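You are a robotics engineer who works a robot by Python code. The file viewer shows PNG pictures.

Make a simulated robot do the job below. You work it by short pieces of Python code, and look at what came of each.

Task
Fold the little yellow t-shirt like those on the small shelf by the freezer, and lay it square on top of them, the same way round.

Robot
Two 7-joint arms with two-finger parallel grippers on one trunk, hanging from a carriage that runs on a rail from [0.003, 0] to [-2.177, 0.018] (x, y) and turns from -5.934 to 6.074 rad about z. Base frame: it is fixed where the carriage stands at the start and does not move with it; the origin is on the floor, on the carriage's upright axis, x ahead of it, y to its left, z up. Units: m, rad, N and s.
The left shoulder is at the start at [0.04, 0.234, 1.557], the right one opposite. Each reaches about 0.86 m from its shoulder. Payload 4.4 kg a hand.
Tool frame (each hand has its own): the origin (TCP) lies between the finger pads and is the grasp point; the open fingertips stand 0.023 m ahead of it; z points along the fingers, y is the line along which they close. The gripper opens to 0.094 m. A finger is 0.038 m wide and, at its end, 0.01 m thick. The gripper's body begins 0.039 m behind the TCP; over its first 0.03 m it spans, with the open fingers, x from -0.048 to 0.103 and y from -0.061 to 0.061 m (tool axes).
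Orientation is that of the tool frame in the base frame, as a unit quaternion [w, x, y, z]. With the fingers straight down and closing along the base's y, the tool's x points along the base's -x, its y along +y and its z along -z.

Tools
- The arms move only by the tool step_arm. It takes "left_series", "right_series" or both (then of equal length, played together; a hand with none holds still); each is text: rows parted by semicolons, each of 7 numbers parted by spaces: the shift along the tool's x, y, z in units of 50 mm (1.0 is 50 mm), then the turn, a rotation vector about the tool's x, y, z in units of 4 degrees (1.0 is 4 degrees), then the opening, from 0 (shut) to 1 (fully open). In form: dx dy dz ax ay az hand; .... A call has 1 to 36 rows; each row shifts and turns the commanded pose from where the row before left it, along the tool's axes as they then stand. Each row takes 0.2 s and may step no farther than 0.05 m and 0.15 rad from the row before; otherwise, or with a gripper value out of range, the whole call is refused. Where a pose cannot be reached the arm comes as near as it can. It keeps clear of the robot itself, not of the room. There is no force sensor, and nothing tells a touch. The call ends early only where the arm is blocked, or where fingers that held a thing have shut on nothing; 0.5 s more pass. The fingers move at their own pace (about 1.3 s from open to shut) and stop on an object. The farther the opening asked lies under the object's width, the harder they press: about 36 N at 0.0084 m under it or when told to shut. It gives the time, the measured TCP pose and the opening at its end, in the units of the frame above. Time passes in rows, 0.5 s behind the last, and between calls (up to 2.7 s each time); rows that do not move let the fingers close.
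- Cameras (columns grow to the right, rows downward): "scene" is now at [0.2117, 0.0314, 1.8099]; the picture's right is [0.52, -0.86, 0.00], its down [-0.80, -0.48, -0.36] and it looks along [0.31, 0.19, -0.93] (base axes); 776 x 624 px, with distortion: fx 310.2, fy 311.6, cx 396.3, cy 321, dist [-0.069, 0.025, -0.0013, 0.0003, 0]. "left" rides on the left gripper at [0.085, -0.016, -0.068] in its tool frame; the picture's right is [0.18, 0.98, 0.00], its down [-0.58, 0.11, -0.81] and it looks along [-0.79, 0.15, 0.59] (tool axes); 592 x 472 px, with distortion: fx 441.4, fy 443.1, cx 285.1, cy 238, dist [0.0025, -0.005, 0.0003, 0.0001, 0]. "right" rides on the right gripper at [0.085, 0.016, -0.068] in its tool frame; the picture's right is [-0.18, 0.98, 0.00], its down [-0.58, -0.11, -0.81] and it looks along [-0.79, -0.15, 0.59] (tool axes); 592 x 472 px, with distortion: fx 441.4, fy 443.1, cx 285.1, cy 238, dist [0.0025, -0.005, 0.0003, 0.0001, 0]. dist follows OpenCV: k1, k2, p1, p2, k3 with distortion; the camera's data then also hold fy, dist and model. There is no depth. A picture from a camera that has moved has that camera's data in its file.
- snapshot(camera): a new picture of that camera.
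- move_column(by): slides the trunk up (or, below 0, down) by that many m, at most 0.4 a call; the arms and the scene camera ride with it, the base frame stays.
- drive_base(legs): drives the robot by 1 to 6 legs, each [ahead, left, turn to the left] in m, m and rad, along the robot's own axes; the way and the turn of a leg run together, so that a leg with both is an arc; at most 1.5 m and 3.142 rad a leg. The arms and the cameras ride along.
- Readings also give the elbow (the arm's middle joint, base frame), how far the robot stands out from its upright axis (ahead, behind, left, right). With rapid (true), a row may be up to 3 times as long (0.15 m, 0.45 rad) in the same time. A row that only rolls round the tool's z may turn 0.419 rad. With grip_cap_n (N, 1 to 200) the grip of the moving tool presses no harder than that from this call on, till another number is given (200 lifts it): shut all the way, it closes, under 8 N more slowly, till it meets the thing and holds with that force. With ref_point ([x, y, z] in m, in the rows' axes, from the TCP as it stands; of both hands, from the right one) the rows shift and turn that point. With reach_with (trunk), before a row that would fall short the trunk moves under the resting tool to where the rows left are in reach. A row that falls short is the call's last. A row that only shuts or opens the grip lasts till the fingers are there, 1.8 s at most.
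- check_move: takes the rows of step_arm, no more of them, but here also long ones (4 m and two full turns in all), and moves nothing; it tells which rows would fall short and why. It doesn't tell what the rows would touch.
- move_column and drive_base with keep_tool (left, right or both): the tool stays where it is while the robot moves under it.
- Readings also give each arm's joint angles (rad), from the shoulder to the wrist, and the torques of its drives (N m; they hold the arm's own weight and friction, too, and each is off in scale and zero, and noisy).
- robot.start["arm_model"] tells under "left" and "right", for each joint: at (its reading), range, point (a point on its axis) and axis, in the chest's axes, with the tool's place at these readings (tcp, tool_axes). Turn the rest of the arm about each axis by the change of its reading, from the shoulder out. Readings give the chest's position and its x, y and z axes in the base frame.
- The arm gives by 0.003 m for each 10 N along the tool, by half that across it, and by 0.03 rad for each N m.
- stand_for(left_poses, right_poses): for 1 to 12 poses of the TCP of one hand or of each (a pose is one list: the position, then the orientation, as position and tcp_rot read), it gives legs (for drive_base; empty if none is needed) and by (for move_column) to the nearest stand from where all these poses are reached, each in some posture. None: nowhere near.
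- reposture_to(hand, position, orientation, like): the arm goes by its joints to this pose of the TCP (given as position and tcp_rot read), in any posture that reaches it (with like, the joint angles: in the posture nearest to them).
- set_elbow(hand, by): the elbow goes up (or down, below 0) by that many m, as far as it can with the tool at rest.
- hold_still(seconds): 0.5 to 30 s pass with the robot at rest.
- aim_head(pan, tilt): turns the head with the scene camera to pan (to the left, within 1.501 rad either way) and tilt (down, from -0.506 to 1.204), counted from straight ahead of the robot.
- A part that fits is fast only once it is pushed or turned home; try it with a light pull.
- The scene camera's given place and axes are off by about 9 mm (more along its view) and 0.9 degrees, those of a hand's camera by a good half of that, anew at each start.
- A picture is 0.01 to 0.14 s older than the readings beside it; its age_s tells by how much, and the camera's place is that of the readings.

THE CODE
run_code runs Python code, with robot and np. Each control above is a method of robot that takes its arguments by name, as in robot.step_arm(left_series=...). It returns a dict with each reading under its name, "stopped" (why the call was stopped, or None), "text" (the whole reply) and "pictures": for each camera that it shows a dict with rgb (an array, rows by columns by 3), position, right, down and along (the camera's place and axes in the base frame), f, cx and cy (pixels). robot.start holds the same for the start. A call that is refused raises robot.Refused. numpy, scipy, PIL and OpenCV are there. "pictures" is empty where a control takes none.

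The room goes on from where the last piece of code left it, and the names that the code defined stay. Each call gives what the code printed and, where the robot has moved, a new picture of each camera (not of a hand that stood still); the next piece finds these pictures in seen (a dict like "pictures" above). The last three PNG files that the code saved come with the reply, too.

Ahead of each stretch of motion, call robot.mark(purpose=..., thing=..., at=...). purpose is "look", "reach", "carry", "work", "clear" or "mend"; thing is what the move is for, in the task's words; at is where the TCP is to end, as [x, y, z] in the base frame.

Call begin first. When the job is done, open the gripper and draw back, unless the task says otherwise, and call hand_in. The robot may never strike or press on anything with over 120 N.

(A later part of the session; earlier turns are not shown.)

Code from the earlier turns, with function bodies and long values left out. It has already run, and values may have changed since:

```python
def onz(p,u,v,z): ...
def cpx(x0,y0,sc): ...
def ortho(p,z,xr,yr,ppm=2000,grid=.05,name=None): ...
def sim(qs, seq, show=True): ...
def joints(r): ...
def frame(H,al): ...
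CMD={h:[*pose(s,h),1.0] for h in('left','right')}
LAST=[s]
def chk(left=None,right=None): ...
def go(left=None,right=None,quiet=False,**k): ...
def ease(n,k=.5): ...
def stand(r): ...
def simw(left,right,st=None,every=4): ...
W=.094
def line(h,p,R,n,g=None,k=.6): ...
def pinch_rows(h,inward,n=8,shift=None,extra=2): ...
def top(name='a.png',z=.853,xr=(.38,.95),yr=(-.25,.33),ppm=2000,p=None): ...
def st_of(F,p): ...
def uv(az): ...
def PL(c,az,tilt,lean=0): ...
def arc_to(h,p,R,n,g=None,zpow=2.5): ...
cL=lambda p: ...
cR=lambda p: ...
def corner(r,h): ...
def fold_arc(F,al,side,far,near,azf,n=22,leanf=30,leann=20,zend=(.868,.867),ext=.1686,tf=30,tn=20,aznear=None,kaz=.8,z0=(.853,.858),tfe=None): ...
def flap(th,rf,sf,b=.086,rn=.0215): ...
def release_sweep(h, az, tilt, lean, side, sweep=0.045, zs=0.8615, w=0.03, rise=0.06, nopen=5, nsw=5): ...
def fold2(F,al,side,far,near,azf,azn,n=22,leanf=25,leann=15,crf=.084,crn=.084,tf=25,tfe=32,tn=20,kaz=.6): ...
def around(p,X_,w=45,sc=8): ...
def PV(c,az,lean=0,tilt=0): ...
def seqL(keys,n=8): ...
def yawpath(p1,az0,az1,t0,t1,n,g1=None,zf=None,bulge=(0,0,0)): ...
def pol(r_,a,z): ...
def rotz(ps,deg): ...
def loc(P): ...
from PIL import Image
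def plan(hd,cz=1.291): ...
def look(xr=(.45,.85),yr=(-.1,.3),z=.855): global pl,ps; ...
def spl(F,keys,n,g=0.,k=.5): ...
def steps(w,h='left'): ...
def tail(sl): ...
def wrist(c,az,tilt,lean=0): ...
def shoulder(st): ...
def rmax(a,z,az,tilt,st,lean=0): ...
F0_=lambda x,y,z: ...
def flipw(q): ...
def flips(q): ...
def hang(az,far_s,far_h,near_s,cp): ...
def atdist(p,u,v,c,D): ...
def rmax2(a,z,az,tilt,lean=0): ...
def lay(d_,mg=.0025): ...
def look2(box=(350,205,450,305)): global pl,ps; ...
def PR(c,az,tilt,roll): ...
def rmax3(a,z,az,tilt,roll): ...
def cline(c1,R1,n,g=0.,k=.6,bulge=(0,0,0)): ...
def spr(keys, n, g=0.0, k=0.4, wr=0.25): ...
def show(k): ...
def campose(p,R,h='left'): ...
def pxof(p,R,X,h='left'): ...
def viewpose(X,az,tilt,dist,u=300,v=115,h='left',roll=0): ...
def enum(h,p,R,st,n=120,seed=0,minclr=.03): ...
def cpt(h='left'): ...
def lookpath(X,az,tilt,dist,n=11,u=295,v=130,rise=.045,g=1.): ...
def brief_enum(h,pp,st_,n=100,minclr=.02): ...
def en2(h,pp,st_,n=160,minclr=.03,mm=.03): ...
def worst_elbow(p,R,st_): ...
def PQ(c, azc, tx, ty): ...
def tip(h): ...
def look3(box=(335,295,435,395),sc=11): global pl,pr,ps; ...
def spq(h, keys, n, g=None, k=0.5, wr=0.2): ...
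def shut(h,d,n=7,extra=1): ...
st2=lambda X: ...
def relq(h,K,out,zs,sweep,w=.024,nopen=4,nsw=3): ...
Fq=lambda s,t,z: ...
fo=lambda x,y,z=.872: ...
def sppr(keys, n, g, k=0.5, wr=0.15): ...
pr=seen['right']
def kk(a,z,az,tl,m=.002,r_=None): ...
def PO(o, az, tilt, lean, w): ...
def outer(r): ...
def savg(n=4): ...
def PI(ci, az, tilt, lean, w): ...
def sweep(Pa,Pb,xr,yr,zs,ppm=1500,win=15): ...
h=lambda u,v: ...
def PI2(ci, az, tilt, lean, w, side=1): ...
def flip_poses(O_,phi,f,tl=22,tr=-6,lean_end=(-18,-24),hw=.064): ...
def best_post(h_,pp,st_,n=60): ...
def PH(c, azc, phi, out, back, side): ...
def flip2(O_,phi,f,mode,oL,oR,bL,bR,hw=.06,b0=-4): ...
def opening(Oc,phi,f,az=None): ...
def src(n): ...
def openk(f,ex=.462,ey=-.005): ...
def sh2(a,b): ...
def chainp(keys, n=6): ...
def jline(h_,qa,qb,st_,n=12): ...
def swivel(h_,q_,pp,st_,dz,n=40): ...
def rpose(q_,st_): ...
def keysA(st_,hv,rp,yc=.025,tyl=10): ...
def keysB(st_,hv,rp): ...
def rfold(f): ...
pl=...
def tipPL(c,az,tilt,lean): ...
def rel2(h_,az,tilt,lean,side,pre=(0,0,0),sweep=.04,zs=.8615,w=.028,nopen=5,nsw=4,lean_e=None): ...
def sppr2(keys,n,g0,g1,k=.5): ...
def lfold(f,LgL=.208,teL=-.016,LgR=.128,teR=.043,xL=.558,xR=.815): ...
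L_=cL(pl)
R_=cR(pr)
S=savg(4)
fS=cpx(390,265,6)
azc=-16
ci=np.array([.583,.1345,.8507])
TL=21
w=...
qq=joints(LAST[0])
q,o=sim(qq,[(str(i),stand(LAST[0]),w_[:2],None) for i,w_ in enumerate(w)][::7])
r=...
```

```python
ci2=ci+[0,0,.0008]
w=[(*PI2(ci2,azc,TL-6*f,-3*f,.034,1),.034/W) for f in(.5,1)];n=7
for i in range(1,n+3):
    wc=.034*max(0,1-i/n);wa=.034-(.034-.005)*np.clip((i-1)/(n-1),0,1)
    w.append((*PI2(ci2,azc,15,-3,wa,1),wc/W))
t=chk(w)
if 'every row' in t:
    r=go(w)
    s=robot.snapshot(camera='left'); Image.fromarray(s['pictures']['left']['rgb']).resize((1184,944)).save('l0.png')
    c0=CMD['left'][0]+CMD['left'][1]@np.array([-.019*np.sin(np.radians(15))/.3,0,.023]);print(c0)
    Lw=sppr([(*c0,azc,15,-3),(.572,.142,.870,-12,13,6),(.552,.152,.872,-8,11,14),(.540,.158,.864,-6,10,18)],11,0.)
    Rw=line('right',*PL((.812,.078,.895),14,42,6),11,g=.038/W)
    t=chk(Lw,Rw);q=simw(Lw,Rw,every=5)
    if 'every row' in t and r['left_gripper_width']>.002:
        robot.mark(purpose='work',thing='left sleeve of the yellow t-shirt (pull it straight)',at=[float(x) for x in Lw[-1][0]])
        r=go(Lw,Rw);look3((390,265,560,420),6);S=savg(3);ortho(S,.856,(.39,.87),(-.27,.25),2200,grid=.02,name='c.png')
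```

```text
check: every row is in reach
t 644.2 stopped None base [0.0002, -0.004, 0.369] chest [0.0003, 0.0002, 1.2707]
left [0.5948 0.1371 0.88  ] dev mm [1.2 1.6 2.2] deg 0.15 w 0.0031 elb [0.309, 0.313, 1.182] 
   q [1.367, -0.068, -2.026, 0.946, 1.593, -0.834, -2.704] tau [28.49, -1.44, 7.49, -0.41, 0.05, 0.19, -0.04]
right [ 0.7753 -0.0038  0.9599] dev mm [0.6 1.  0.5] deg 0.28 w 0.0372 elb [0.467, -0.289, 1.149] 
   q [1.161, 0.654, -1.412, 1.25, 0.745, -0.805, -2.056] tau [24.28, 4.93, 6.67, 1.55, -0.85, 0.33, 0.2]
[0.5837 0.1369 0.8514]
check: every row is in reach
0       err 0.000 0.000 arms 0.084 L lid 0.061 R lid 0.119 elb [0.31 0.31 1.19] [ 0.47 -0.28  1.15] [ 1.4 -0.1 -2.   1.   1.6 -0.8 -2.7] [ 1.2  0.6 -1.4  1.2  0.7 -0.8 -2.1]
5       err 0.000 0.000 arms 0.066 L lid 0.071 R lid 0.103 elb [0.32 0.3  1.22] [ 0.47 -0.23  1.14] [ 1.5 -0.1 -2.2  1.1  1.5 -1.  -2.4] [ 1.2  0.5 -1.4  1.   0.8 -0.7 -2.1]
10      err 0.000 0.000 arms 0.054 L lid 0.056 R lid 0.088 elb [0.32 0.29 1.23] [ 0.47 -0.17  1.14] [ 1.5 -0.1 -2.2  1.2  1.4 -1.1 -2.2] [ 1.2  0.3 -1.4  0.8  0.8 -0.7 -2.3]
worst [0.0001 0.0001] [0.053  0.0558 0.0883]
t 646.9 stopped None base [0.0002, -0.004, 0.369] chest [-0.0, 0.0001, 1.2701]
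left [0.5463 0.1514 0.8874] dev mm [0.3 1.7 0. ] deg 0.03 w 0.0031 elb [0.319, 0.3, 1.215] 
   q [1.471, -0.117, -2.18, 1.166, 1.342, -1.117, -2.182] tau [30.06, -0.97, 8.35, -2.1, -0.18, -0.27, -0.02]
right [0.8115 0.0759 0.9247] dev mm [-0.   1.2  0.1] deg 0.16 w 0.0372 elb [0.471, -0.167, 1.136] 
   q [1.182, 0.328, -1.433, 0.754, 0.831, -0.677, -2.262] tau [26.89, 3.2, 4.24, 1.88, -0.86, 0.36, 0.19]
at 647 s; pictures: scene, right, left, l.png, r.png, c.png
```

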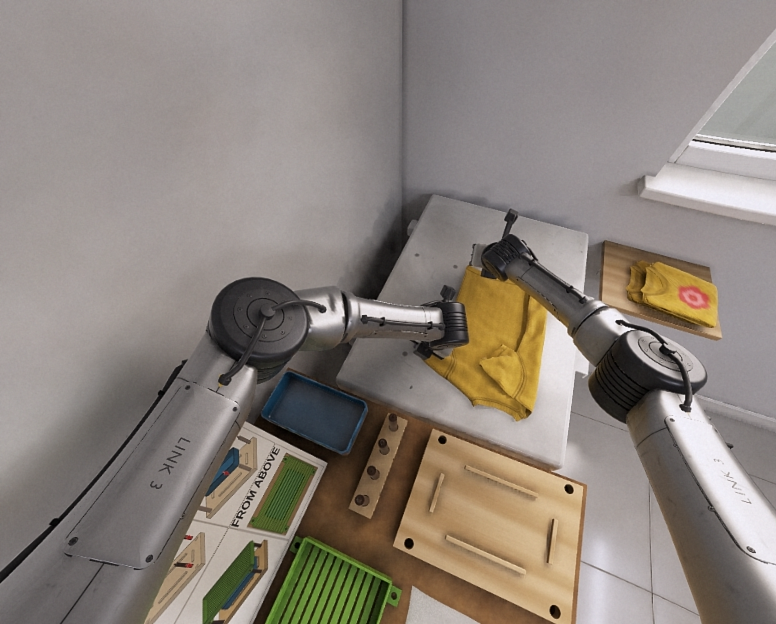

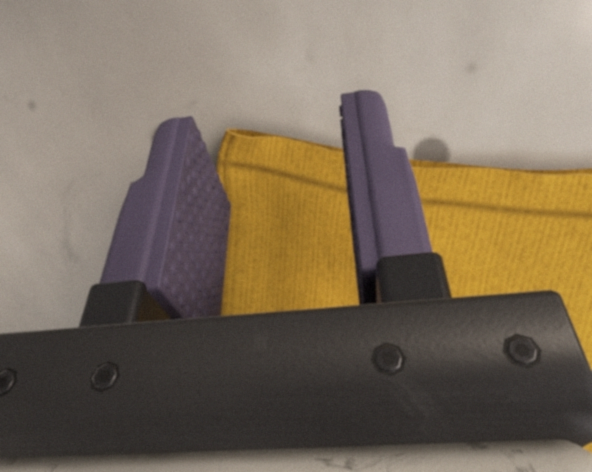

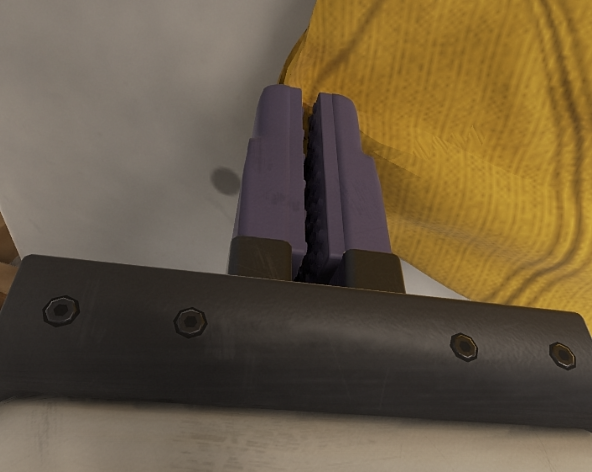

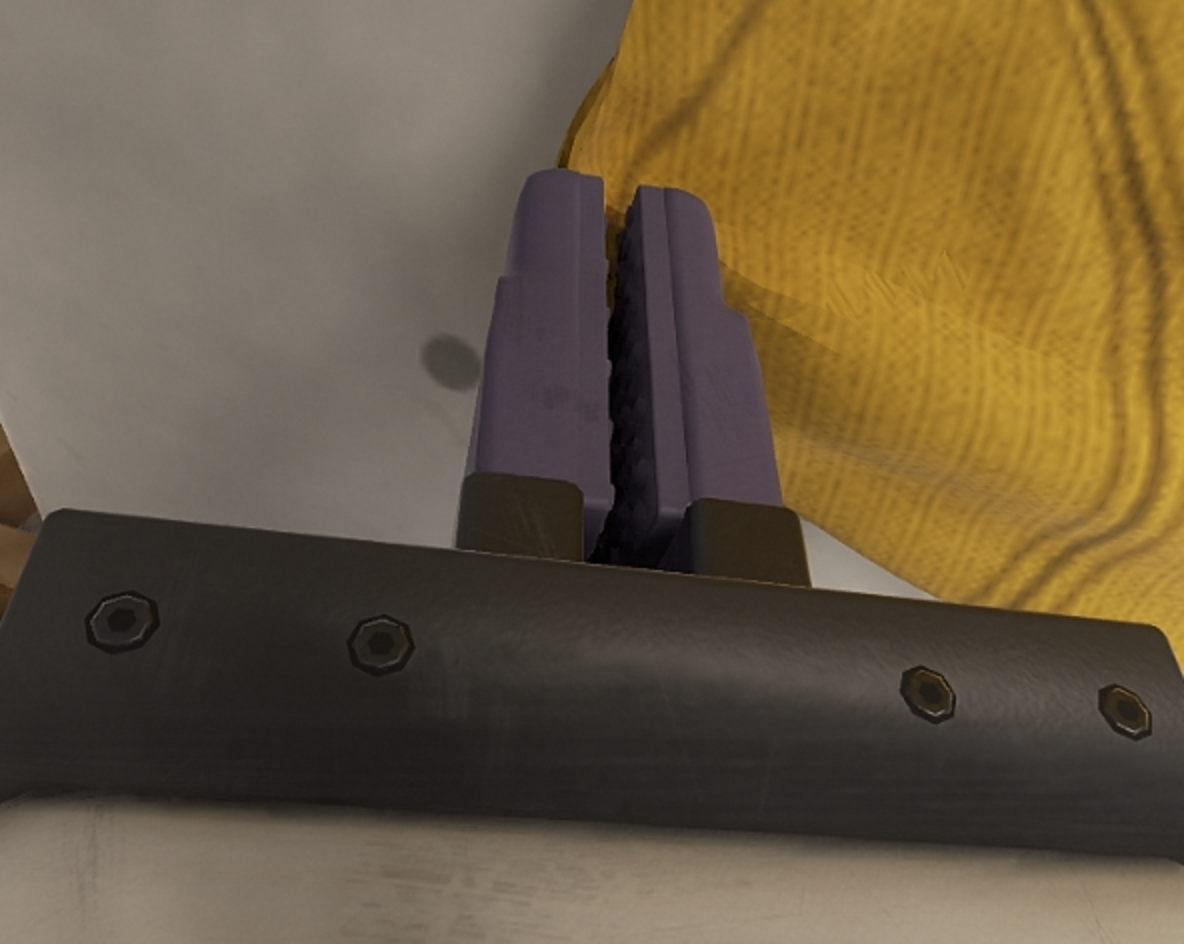

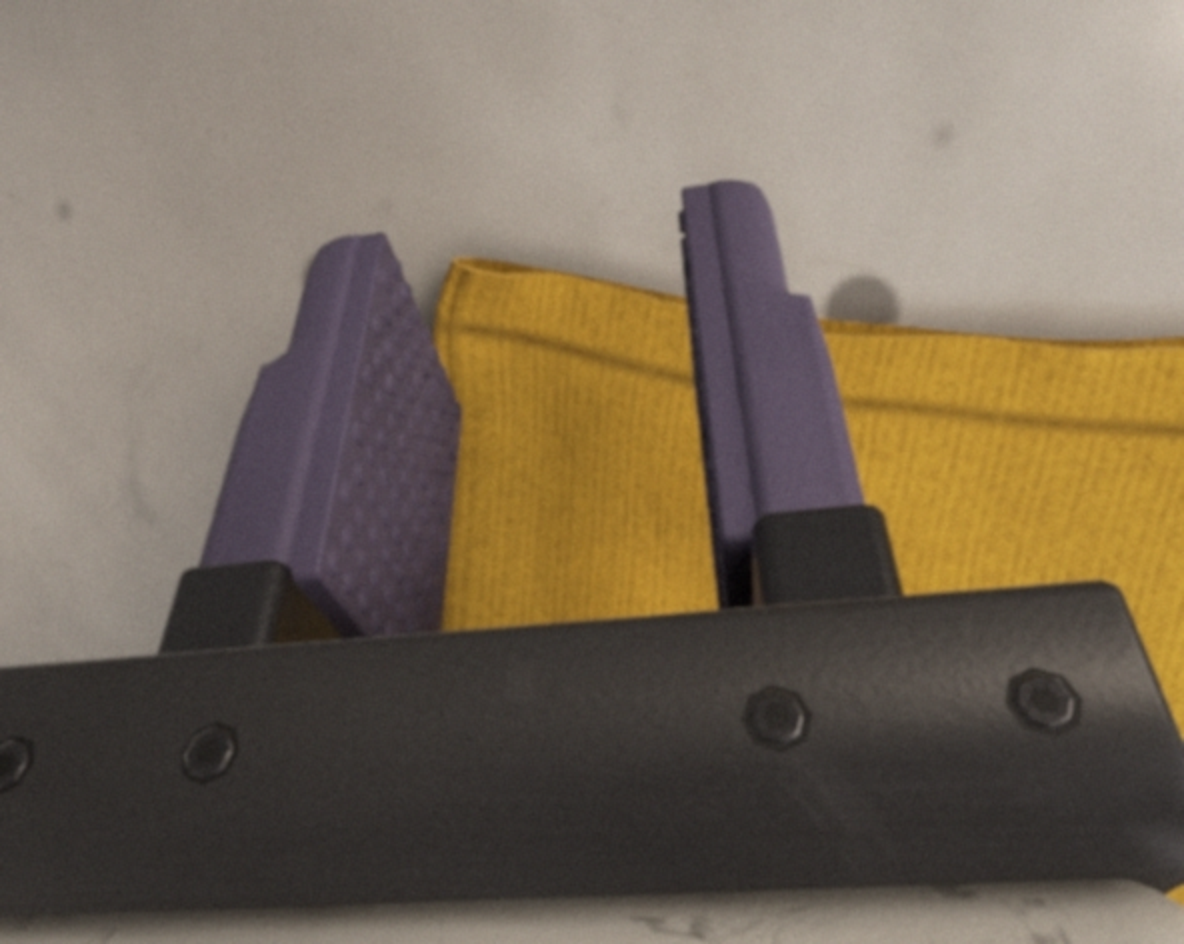

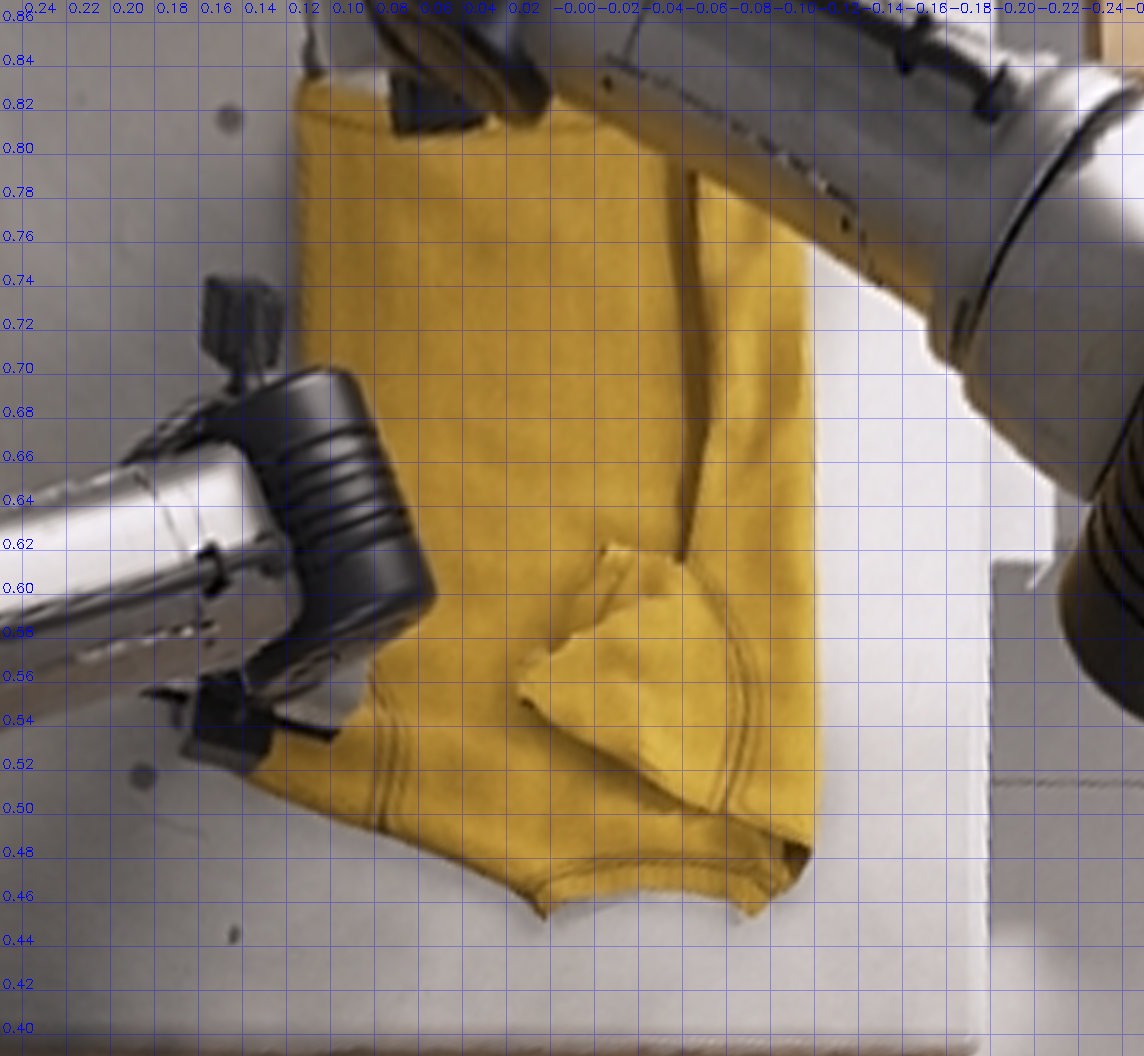

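```python
R_=cR(pr)
for u in((455,260),(438,330),(445,620)): print(u,[onz(R_,*h(*u),z).round(4).tolist() for z in(.852,.856)])
F8=frame((.4525,-.045),2.0)
azr=15;nn=uv(azr-90);cH=np.array([.809,.1125,0])
Rw=line('right',*PL(cH+[0,0,.868],azr,44,1),5,g=.038/W)+[(*PL(cH+[0,0,z],azr,44,0),.038/W) for z in(.859,.853,.8505)]
Lh=[tuple(CMD['left'])]*len(Rw)
t=chk(None,Rw);q=simw(Lh,Rw,every=3)
def lfold(f,LgL,teL,LgR,teR,sL,sR):
    th=np.pi*f
    b=(LgL+teL)/2-.007*np.sin(th);rad=LgL-b
    cL_=F8(sL+.004*f,b+rad*np.cos(th),.864+.008*f+.90*rad*np.sin(th))
    PLp=PL(cL_,-6+30*(1-np.cos(th))/2,10+9*f+4*np.sin(th),18-6*np.sin(th)-38*f)
    b=(LgR+teR)/2-.004*np.sin(th);rad=LgR-b
    cR_=F8(sR,b+rad*np.cos(th),.853+.012*f+.9*rad*np.sin(th))
    return PLp,PL(cR_,azr-12*f,44-6*f,16*f**.6)
print(st_of(F8,[.540,.158,0]),st_of(F8,cH+nn*.0165))
seq=[('f%.2f'%f if i%3==2 else '',stand(LAST[0]),*lfold(f,.2,0,.129,.047,.094,.366)) for i,f in enumerate(np.linspace(0,1,13)[1:])]
q,o=sim(q,seq);print(o[:,:2].max(0),o[:,2:].min(0))
```

```text
(455, 260) [[0.831, 0.118, 0.852], [0.8311, 0.1165, 0.856]]
(438, 330) [[0.816, 0.1207, 0.852], [0.8164, 0.1192, 0.856]]
(445, 620) [[0.7495, 0.1143, 0.852], [0.7514, 0.1129, 0.856]]
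check: every row is in reach
0       err 0.000 0.000 arms 0.047 L lid 0.056 R lid 0.085 elb [0.32 0.3  1.22] [ 0.47 -0.16  1.13] [ 1.5 -0.1 -2.2  1.2  1.3 -1.1 -2.2] [ 1.2  0.3 -1.4  0.7  0.8 -0.7 -2.3]
3       err 0.000 0.000 arms 0.013 L lid 0.056 R lid 0.067 elb [0.32 0.3  1.22] [ 0.46 -0.12  1.13] [ 1.5 -0.1 -2.2  1.2  1.3 -1.1 -2.2] [ 1.2  0.2 -1.5  0.6  0.8 -0.6 -2.3]
6       err 0.000 0.000 arms 0.001 L lid 0.056 R lid 0.049 elb [0.32 0.3  1.22] [ 0.45 -0.09  1.12] [ 1.5 -0.1 -2.2  1.2  1.3 -1.1 -2.2] [ 1.2  0.1 -1.5  0.4  0.8 -0.6 -2.3]
7       err 0.000 0.000 arms 0.001 L lid 0.056 R lid 0.046 elb [0.32 0.3  1.22] [ 0.44 -0.08  1.12] [ 1.5 -0.1 -2.2  1.2  1.3 -1.1 -2.2] [ 1.1  0.1 -1.5  0.4  0.8 -0.6 -2.3]
worst [0.     0.0001] [0.0009 0.0557 0.0464]
(np.float64(0.0945312951947786), np.float64(0.19982263192340763)) (np.float64(0.36549119295962534), np.float64(0.12888527861210958))
f0.25   err 0.000 0.000 arms 0.040 L wall 0.038 R lid 0.076 elb [0.31 0.34 1.26] [ 0.47 -0.15  1.13] [ 1.6 -0.  -2.   1.3  1.4 -1.  -2.1] [ 1.2  0.3 -1.4  0.7  0.8 -0.6 -2.2]
f0.50   err 0.000 0.000 arms 0.051 L wall 0.062 R lid 0.090 elb [0.32 0.31 1.26] [ 0.47 -0.2   1.14] [ 1.6 -0.1 -2.   1.3  1.4 -1.  -1.8] [ 1.2  0.4 -1.4  0.8  0.8 -0.7 -2.2]
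f0.75   err 0.000 0.000 arms 0.037 L wall 0.112 R lid 0.079 elb [0.33 0.26 1.23] [ 0.47 -0.22  1.13] [ 1.5 -0.2 -2.   1.2  1.2 -0.9 -1.5] [ 1.1  0.5 -1.4  0.9  0.9 -0.7 -2.2]
f1.00   err 0.000 0.000 arms 0.057 L lid 0.063 R lid 0.052 elb [0.32 0.24 1.18] [ 0.47 -0.21  1.12] [ 1.3 -0.3 -2.   1.1  1.1 -0.8 -1.4] [ 1.1  0.4 -1.4  0.8  0.9 -0.6 -2.2]
[0.     0.0002] [0.0249 0.0384 0.0525]
at 647 s; pictures: scene
```

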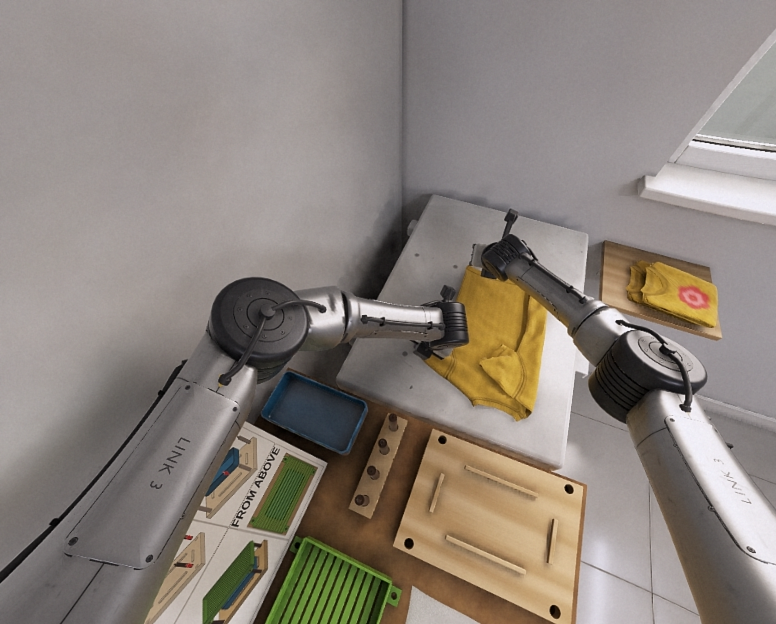

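```python
cH=np.array([.808,.1165,0])
Rw=line('right',*PL(cH+[0,0,.870],azr,44,1),6,g=.038/W)+[(*PL(cH+[0,0,z],azr,44,0),.038/W) for z in(.860,.853,.8505)]
Lw=line('left',*PL((.540,.156,.864),20,16,10),6,k=.3);Lw+=[Lw[-1]]*3
print(steps(Lw),steps(Rw,'right'));t=chk(Lw,Rw);q=simw(Lw,Rw,every=4)
```

```text
(np.float64(0.0016), 0.088) (np.float64(0.0104), 0.021)
check: every row is in reach
0       err 0.000 0.000 arms 0.052 L lid 0.057 R lid 0.086 elb [0.32 0.3  1.21] [ 0.47 -0.16  1.13] [ 1.5 -0.1 -2.2  1.2  1.3 -1.1 -2.1] [ 1.2  0.3 -1.4  0.7  0.8 -0.7 -2.3]
4       err 0.000 0.000 arms 0.037 L lid 0.063 R lid 0.068 elb [0.32 0.31 1.21] [ 0.46 -0.11  1.13] [ 1.5 -0.1 -2.1  1.2  1.3 -1.1 -1.8] [ 1.2  0.2 -1.5  0.6  0.8 -0.6 -2.3]
8       err 0.000 0.000 arms 0.027 L lid 0.064 R lid 0.046 elb [0.32 0.31 1.21] [ 0.44 -0.08  1.12] [ 1.5 -0.1 -2.1  1.2  1.3 -1.1 -1.8] [ 1.2  0.1 -1.5  0.4  0.8 -0.5 -2.4]
worst [0.0002 0.0002] [0.0273 0.0568 0.0464]
at 647 s; pictures: scene
```

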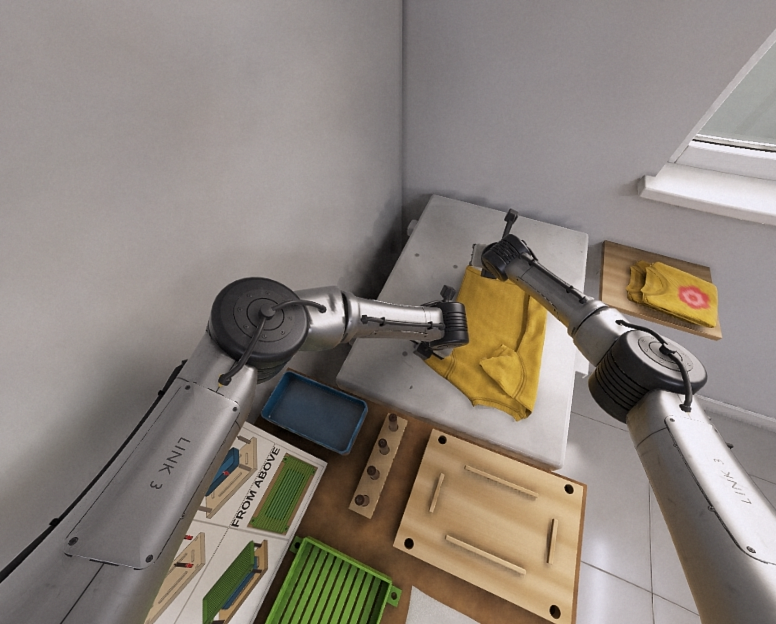

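```python
robot.mark(purpose='reach',thing='left hem corner of the yellow t-shirt',at=[float(x) for x in Rw[-1][0]])
r=go(Lw,Rw)
s=robot.snapshot(camera='right'); Image.fromarray(s['pictures']['right']['rgb']).resize((1184,944)).save('r0.png')
if not r['stopped']:
    r=go(None,pinch_rows('right',nn,n=7))
    s=robot.snapshot(camera='right'); Image.fromarray(s['pictures']['right']['rgb']).resize((1184,944)).save('r.png')
    print(st_of(F8,cpt('right')))
```

```text
t 649.1 stopped None base [0.0002, -0.004, 0.369] chest [0.0003, 0.0001, 1.2702]
left [0.5523 0.1559 0.8908] dev mm [0.9 0.7 0.3] deg 0.17 w 0.0031 elb [0.315, 0.311, 1.208] 
   q [1.445, -0.082, -2.114, 1.157, 1.316, -1.126, -1.772] tau [30.85, -0.76, 9.19, -1.8, -0.19, -0.05, -0.05]
right [0.8067 0.1171 0.8817] dev mm [0.9 1.2 1.5] deg 0.26 w 0.0372 elb [0.44, -0.07, 1.121] 
   q [1.152, 0.054, -1.45, 0.323, 0.801, -0.546, -2.377] tau [25.31, 0.84, 0.47, 0.34, -0.59, 0.16, 0.22]
t 651.6 stopped None base [0.0002, -0.004, 0.369] chest [0.0003, 0.0002, 1.2701]
left [0.5521 0.1563 0.891 ] dev mm [0.7 1.1 0.5] deg 0.17 w 0.0031 elb [0.315, 0.312, 1.208] 
   q [1.447, -0.08, -2.114, 1.159, 1.316, -1.127, -1.772] tau [30.87, -0.8, 9.36, -1.51, -0.18, -0.13, -0.04]
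right [0.8111 0.101  0.8818] dev mm [1.1 1.  1.6] deg 0.26 w 0.0022 elb [0.448, -0.095, 1.119] 
   q [1.147, 0.124, -1.457, 0.419, 0.773, -0.564, -2.339] tau [24.26, 1.33, 1.37, 0.63, -0.46, -0.03, 0.2]
(np.float64(0.36463140011941625), np.float64(0.13291774141688847))
at 652 s; pictures: scene, right, left, r0.png, r.png
```

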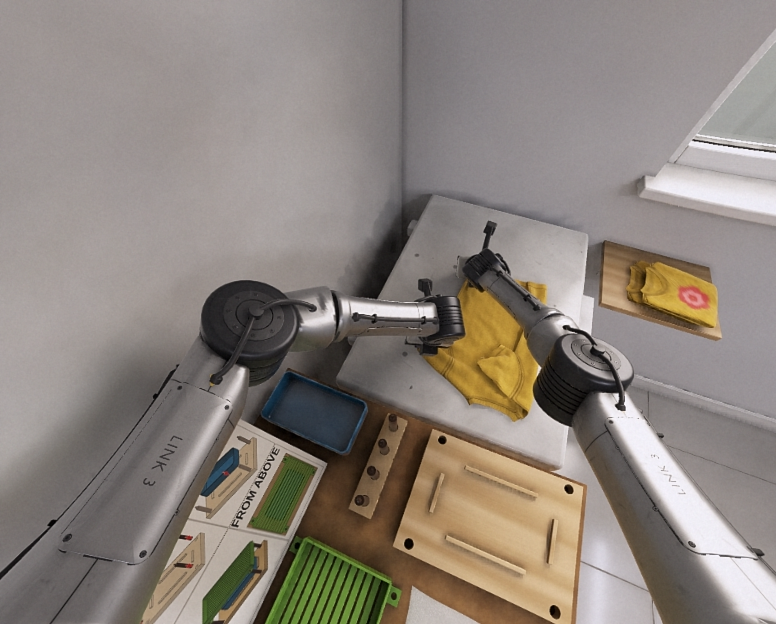

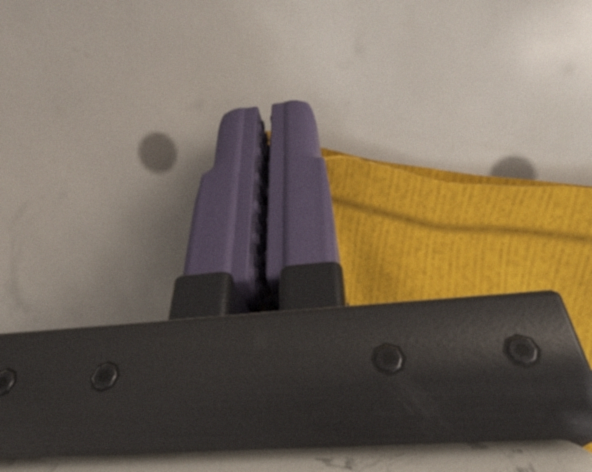

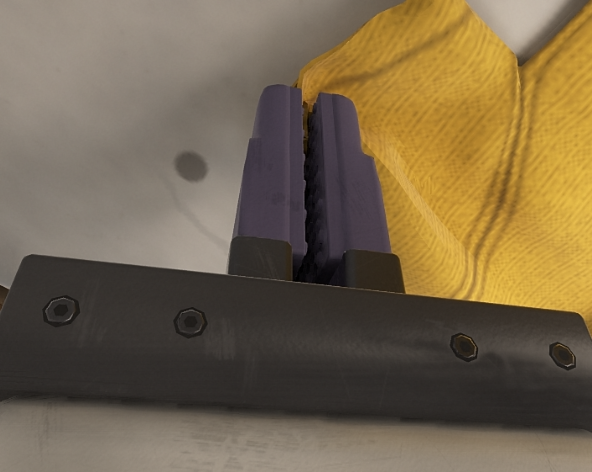

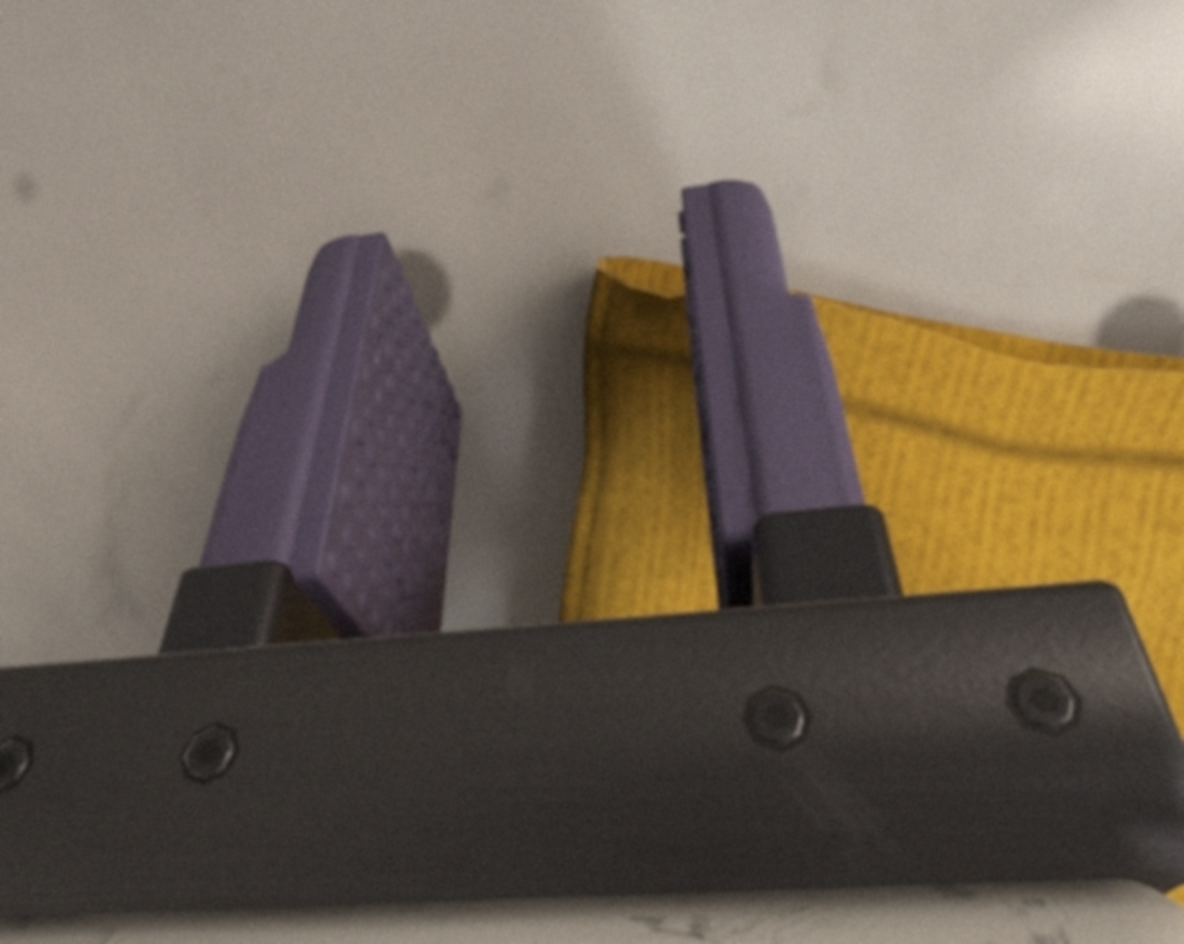

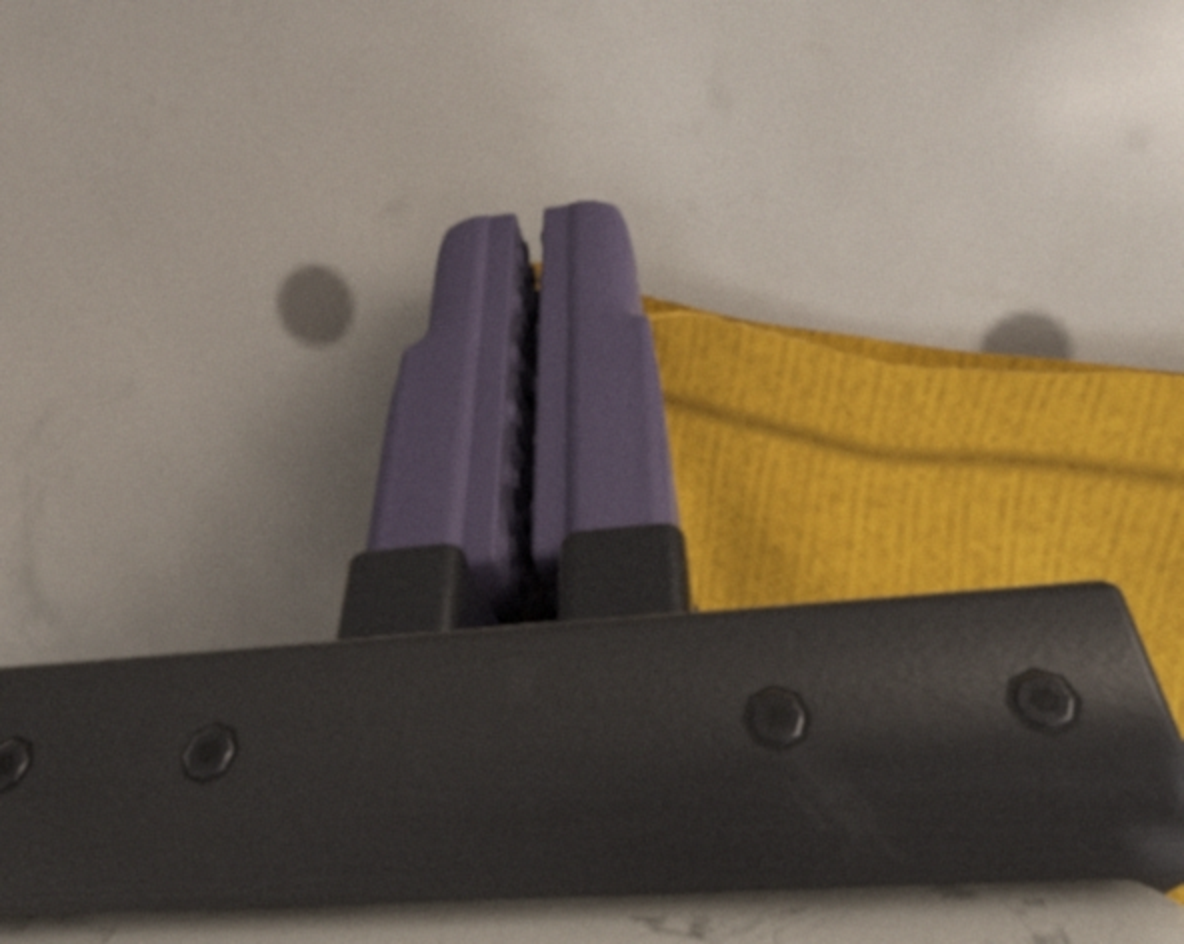

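```python
def lfold(f,LgL,teL,LgR,teR,sL,sR):
    th=np.pi*f
    b=(LgL+teL)/2-.007*np.sin(th);rad=LgL-b
    cL_=F8(sL+.003*f,b+rad*np.cos(th),.864+.008*f+.90*rad*np.sin(th))
    PLp=PL(cL_,20+6*f-8*np.sin(th),16+3*f+2*np.sin(th),10+2*np.sin(th)-30*f)
    b=(LgR+teR)/2-.004*np.sin(th);rad=LgR-b
    cR_=F8(sR,b+rad*np.cos(th),.852+.013*f+.9*rad*np.sin(th))
    return (*PLp,0.),(*PL(cR_,azr-12*f,44-6*f,16*f**.7),0.)
ws=[lfold(f,.198,-.005,.133,.046,.0945,.3648) for f in ease(22,.5)];Lw=[a for a,b in ws];Rw=[b for a,b in ws]
print(steps(Lw),steps(Rw,'right'),max(worst_elbow(*w_[:2],stand(LAST[0])) for w_ in Lw));t=chk(Lw,Rw);q=simw(Lw,Rw,every=4)
if 'every row' in t:
    robot.mark(purpose='work',thing='left side and sleeve of the yellow t-shirt (fold in)',at=[float(x) for x in Lw[-1][0]])
    r=go(Lw,Rw);look3((390,265,560,420),6);S=savg(3);ortho(S,.856,(.39,.87),(-.27,.25),2200,grid=.02,name='c.png')
```

```text
(np.float64(0.0192), 0.037) (np.float64(0.0093), 0.022) 0.365
check: every row is in reach
0       err 0.000 0.000 arms 0.051 L wall 0.059 R lid 0.051 elb [0.31 0.32 1.21] [ 0.45 -0.11  1.12] [ 1.5 -0.1 -2.1  1.2  1.3 -1.1 -1.8] [ 1.1  0.2 -1.5  0.5  0.8 -0.6 -2.3]
4       err 0.000 0.000 arms 0.057 L wall 0.046 R lid 0.069 elb [0.31 0.33 1.24] [ 0.46 -0.13  1.13] [ 1.5 -0.  -2.1  1.3  1.3 -1.1 -1.8] [ 1.2  0.2 -1.4  0.6  0.8 -0.6 -2.2]
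8       err 0.000 0.000 arms 0.054 L wall 0.060 R lid 0.089 elb [0.32 0.31 1.26] [ 0.47 -0.18  1.13] [ 1.6 -0.1 -2.   1.3  1.3 -1.1 -1.7] [ 1.2  0.3 -1.4  0.8  0.8 -0.7 -2.2]
12      err 0.000 0.000 arms 0.033 L wall 0.103 R lid 0.090 elb [0.33 0.27 1.25] [ 0.47 -0.21  1.13] [ 1.5 -0.2 -1.9  1.3  1.3 -1.1 -1.6] [ 1.2  0.4 -1.4  0.9  0.8 -0.7 -2.2]
16      err 0.000 0.000 arms 0.033 L lid 0.117 R lid 0.073 elb [0.32 0.24 1.21] [ 0.47 -0.22  1.13] [ 1.4 -0.3 -2.   1.2  1.2 -1.  -1.5] [ 1.1  0.5 -1.4  0.9  0.9 -0.7 -2.2]
20      err 0.000 0.000 arms 0.051 L lid 0.071 R lid 0.055 elb [0.32 0.24 1.18] [ 0.47 -0.22  1.12] [ 1.4 -0.3 -2.   1.1  1.1 -0.9 -1.3] [ 1.1  0.4 -1.3  0.8  0.9 -0.6 -2.2]
21      err 0.000 0.000 arms 0.055 L lid 0.063 R lid 0.052 elb [0.32 0.24 1.18] [ 0.46 -0.21  1.12] [ 1.3 -0.3 -2.   1.1  1.1 -0.8 -1.3] [ 1.1  0.4 -1.3  0.8  0.9 -0.6 -2.2]
worst [0.0002 0.0001] [0.0296 0.0457 0.0507]
t 656.6 stopped None base [0.0002, -0.004, 0.369] chest [0.0001, -0.0001, 1.2714]
left [ 0.5561 -0.0324  0.8983] dev mm [0.8 1.  0.1] deg 0.14 w 0.0031 elb [0.317, 0.237, 1.177] 
   q [1.335, -0.269, -1.995, 1.11, 1.089, -0.834, -1.319] tau [27.52, -2.19, 10.61, 0.2, -0.27, 0.36, -0.03]
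right [0.8173 0.0058 0.8937] dev mm [0.6 0.3 0. ] deg 0.12 w 0.002 elb [0.465, -0.213, 1.12] 
   q [1.107, 0.44, -1.367, 0.778, 0.918, -0.616, -2.168] tau [25.51, 4.48, 4.3, 1.77, -0.57, 0.57, 0.22]
at 657 s; pictures: scene, right, left, l.png, r.png, c.png
```

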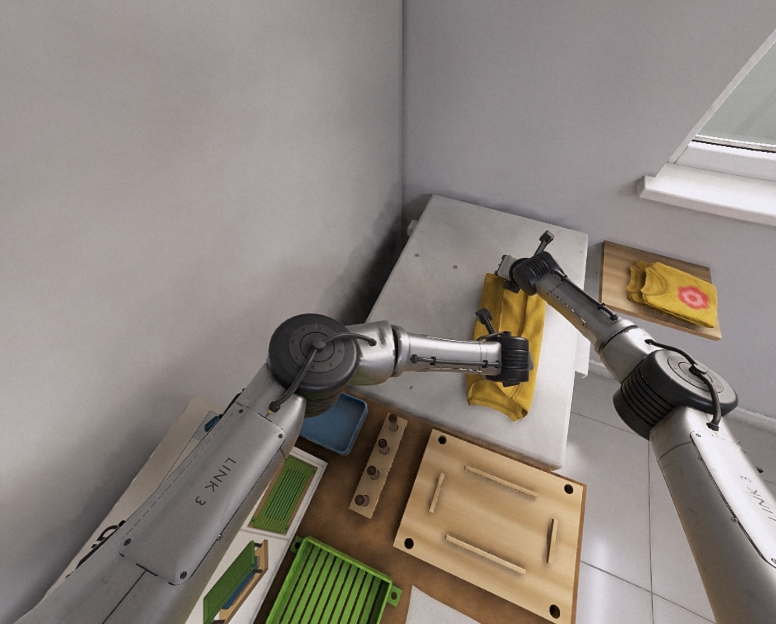

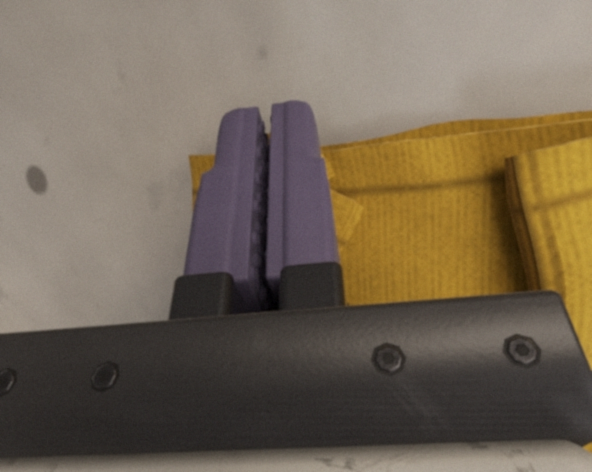

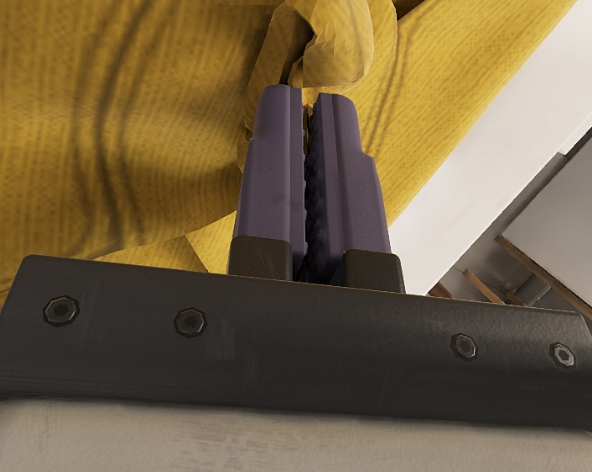

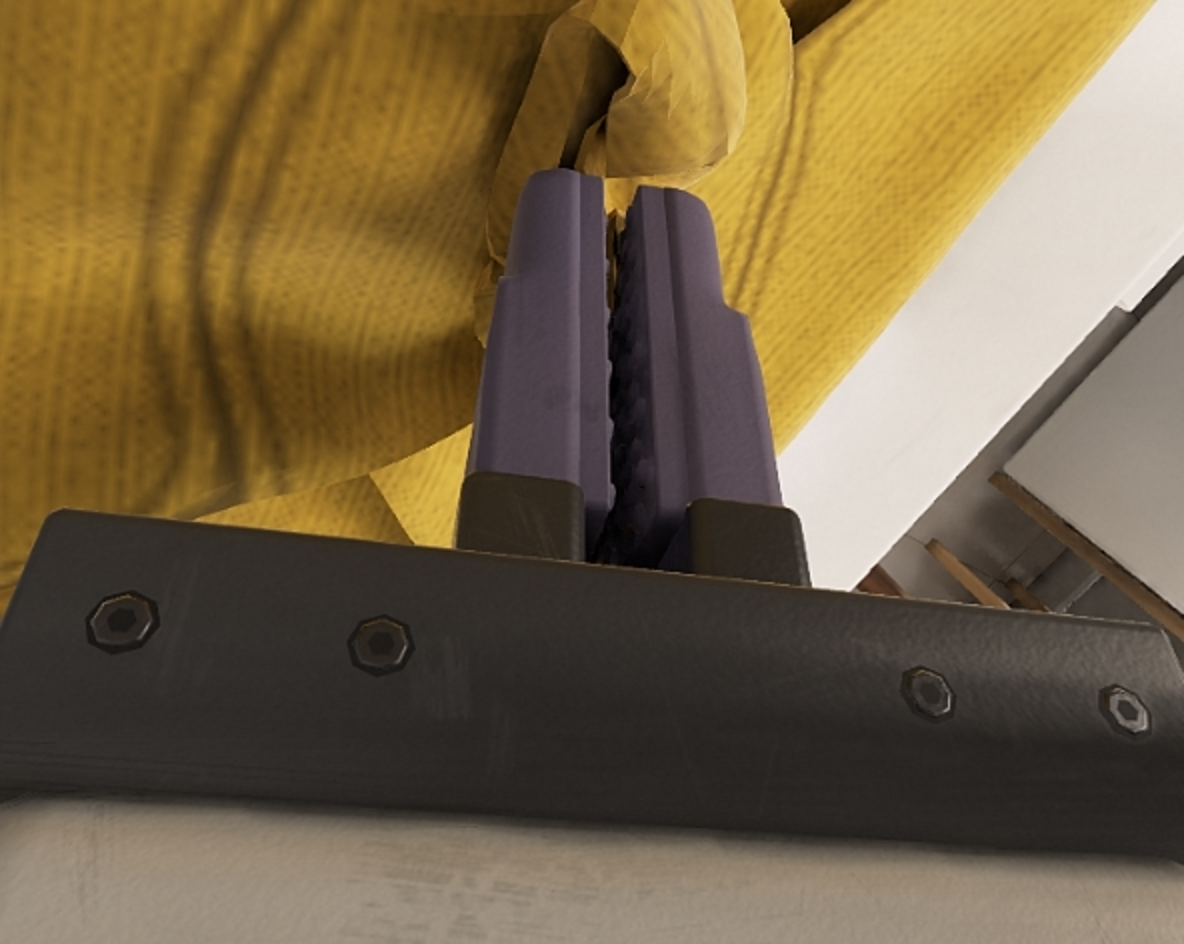

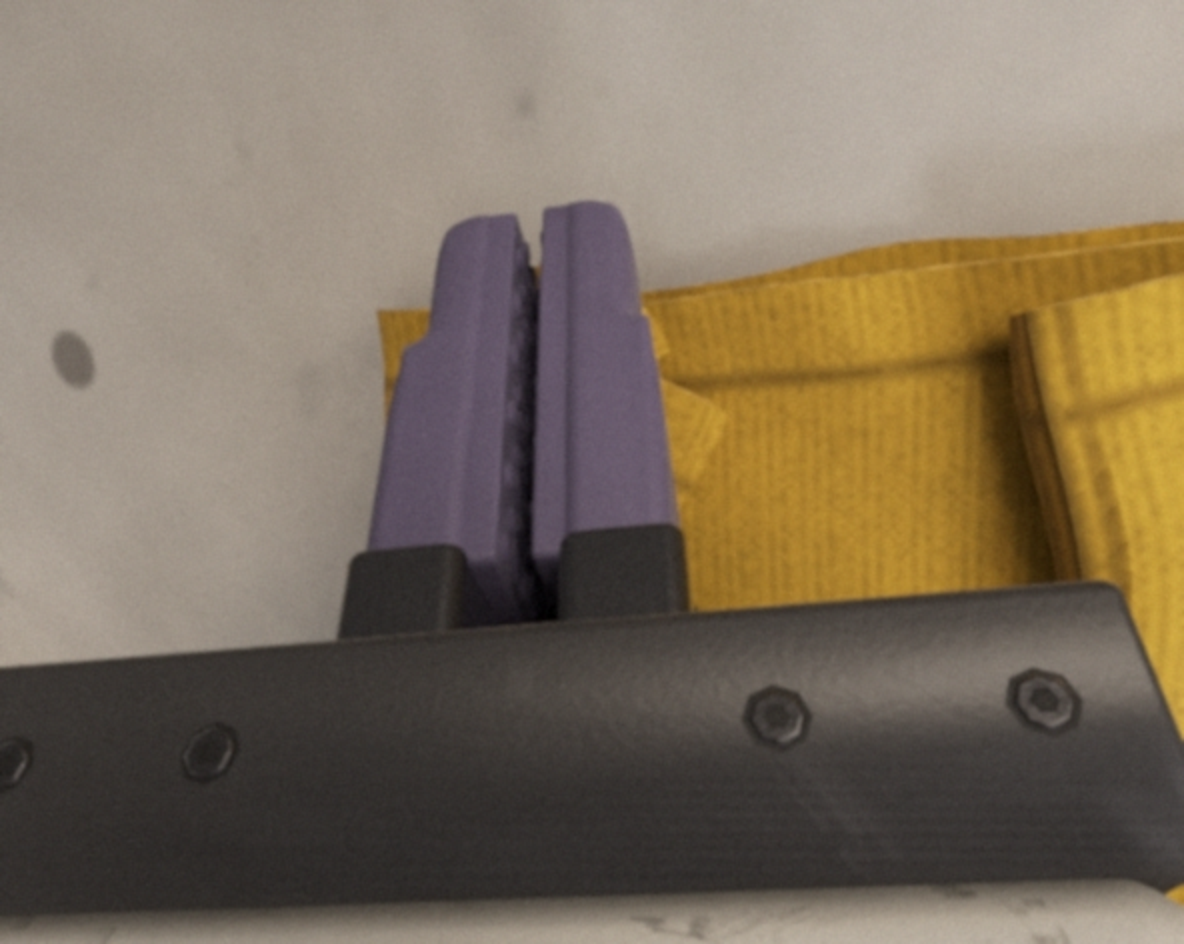

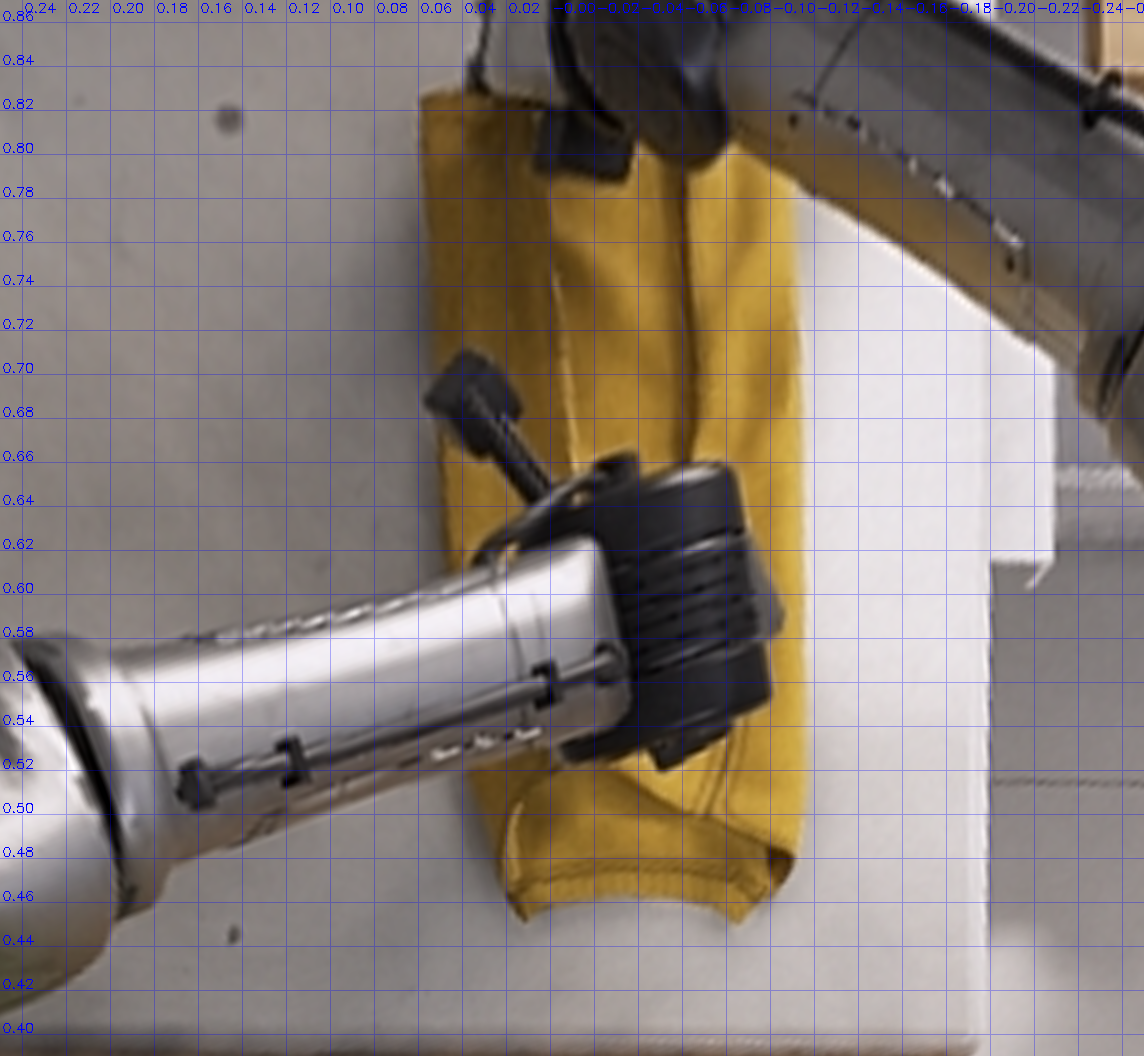

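```python
La,Ke=rel2('left',26,19,-20,1,pre=(-.007,.001,0),sweep=.032,zs=.875,lean_e=-26)
Ra,KRe=rel2('right',3,38,16,1,pre=(0,0,-.002),sweep=.034,zs=.862,lean_e=4)
Lb=sppr2([Ke,(Ke[0]+.001,Ke[1]-.003,.90,26,19,-27),(.55,-.02,.955,18,18,-18),(.53,.11,1.0,8,14,2)],13,.028/W,.04/W)
Rb_=sppr2([KRe,(KRe[0],KRe[1]-.007,.885,3,38,4),(.795,-.07,.935,-12,36,10),(.76,-.09,.955,-35,20,22)],13,.028/W,.044/W)
Lw=La+Lb;Rw=Ra+Rb_
print(steps(Lw),steps(Rw,'right'),max(worst_elbow(*w_[:2],stand(LAST[0])) for w_ in Lw));t=chk(Lw,Rw);q=simw(Lw,Rw,every=4)
```

```text
(np.float64(0.0262), 0.073) (np.float64(0.0166), 0.09) 0.375
check: every row is in reach
0       err 0.000 0.000 arms 0.057 L lid 0.063 R lid 0.051 elb [0.32 0.24 1.18] [ 0.47 -0.21  1.12] [ 1.3 -0.3 -2.   1.1  1.1 -0.8 -1.3] [ 1.1  0.4 -1.4  0.8  0.9 -0.6 -2.2]
4       err 0.000 0.000 arms 0.057 L lid 0.060 R lid 0.056 elb [0.32 0.25 1.17] [ 0.47 -0.2   1.12] [ 1.3 -0.2 -2.   1.2  1.  -0.8 -1.2] [ 1.1  0.4 -1.4  0.8  0.8 -0.7 -2.1]
8       err 0.000 0.000 arms 0.051 L lid 0.059 R lid 0.059 elb [0.31 0.23 1.17] [ 0.47 -0.21  1.13] [ 1.3 -0.3 -2.   1.1  1.  -0.8 -1.3] [ 1.1  0.4 -1.4  0.8  0.8 -0.7 -2.1]
12      err 0.000 0.000 arms 0.040 L lid 0.084 R lid 0.076 elb [0.32 0.22 1.18] [ 0.47 -0.24  1.14] [ 1.3 -0.3 -1.9  1.1  1.1 -0.8 -1.3] [ 1.1  0.5 -1.4  0.9  0.8 -0.8 -2.1]
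16      err 0.000 0.000 arms 0.070 L wall 0.097 R lid 0.121 elb [0.32 0.28 1.23] [ 0.47 -0.29  1.16] [ 1.5 -0.2 -1.9  1.3  1.3 -0.9 -1.5] [ 1.2  0.7 -1.4  1.1  0.8 -1.  -1.9]
20      err 0.000 0.000 arms 0.107 L wall 0.051 R lid 0.142 elb [0.32 0.32 1.28] [ 0.46 -0.33  1.16] [ 1.6 -0.  -1.9  1.4  1.4 -1.1 -1.8] [ 1.2  0.8 -1.3  1.3  0.8 -1.1 -1.6]
23      err 0.000 0.000 arms 0.147 L wall 0.033 R lid 0.143 elb [0.31 0.34 1.29] [ 0.45 -0.35  1.16] [ 1.7  0.  -2.   1.4  1.5 -1.1 -1.9] [ 1.1  0.8 -1.2  1.3  0.9 -1.1 -1.5]
worst [0.0002 0.0002] [0.0396 0.0335 0.0505]
at 657 s; pictures: scene
```

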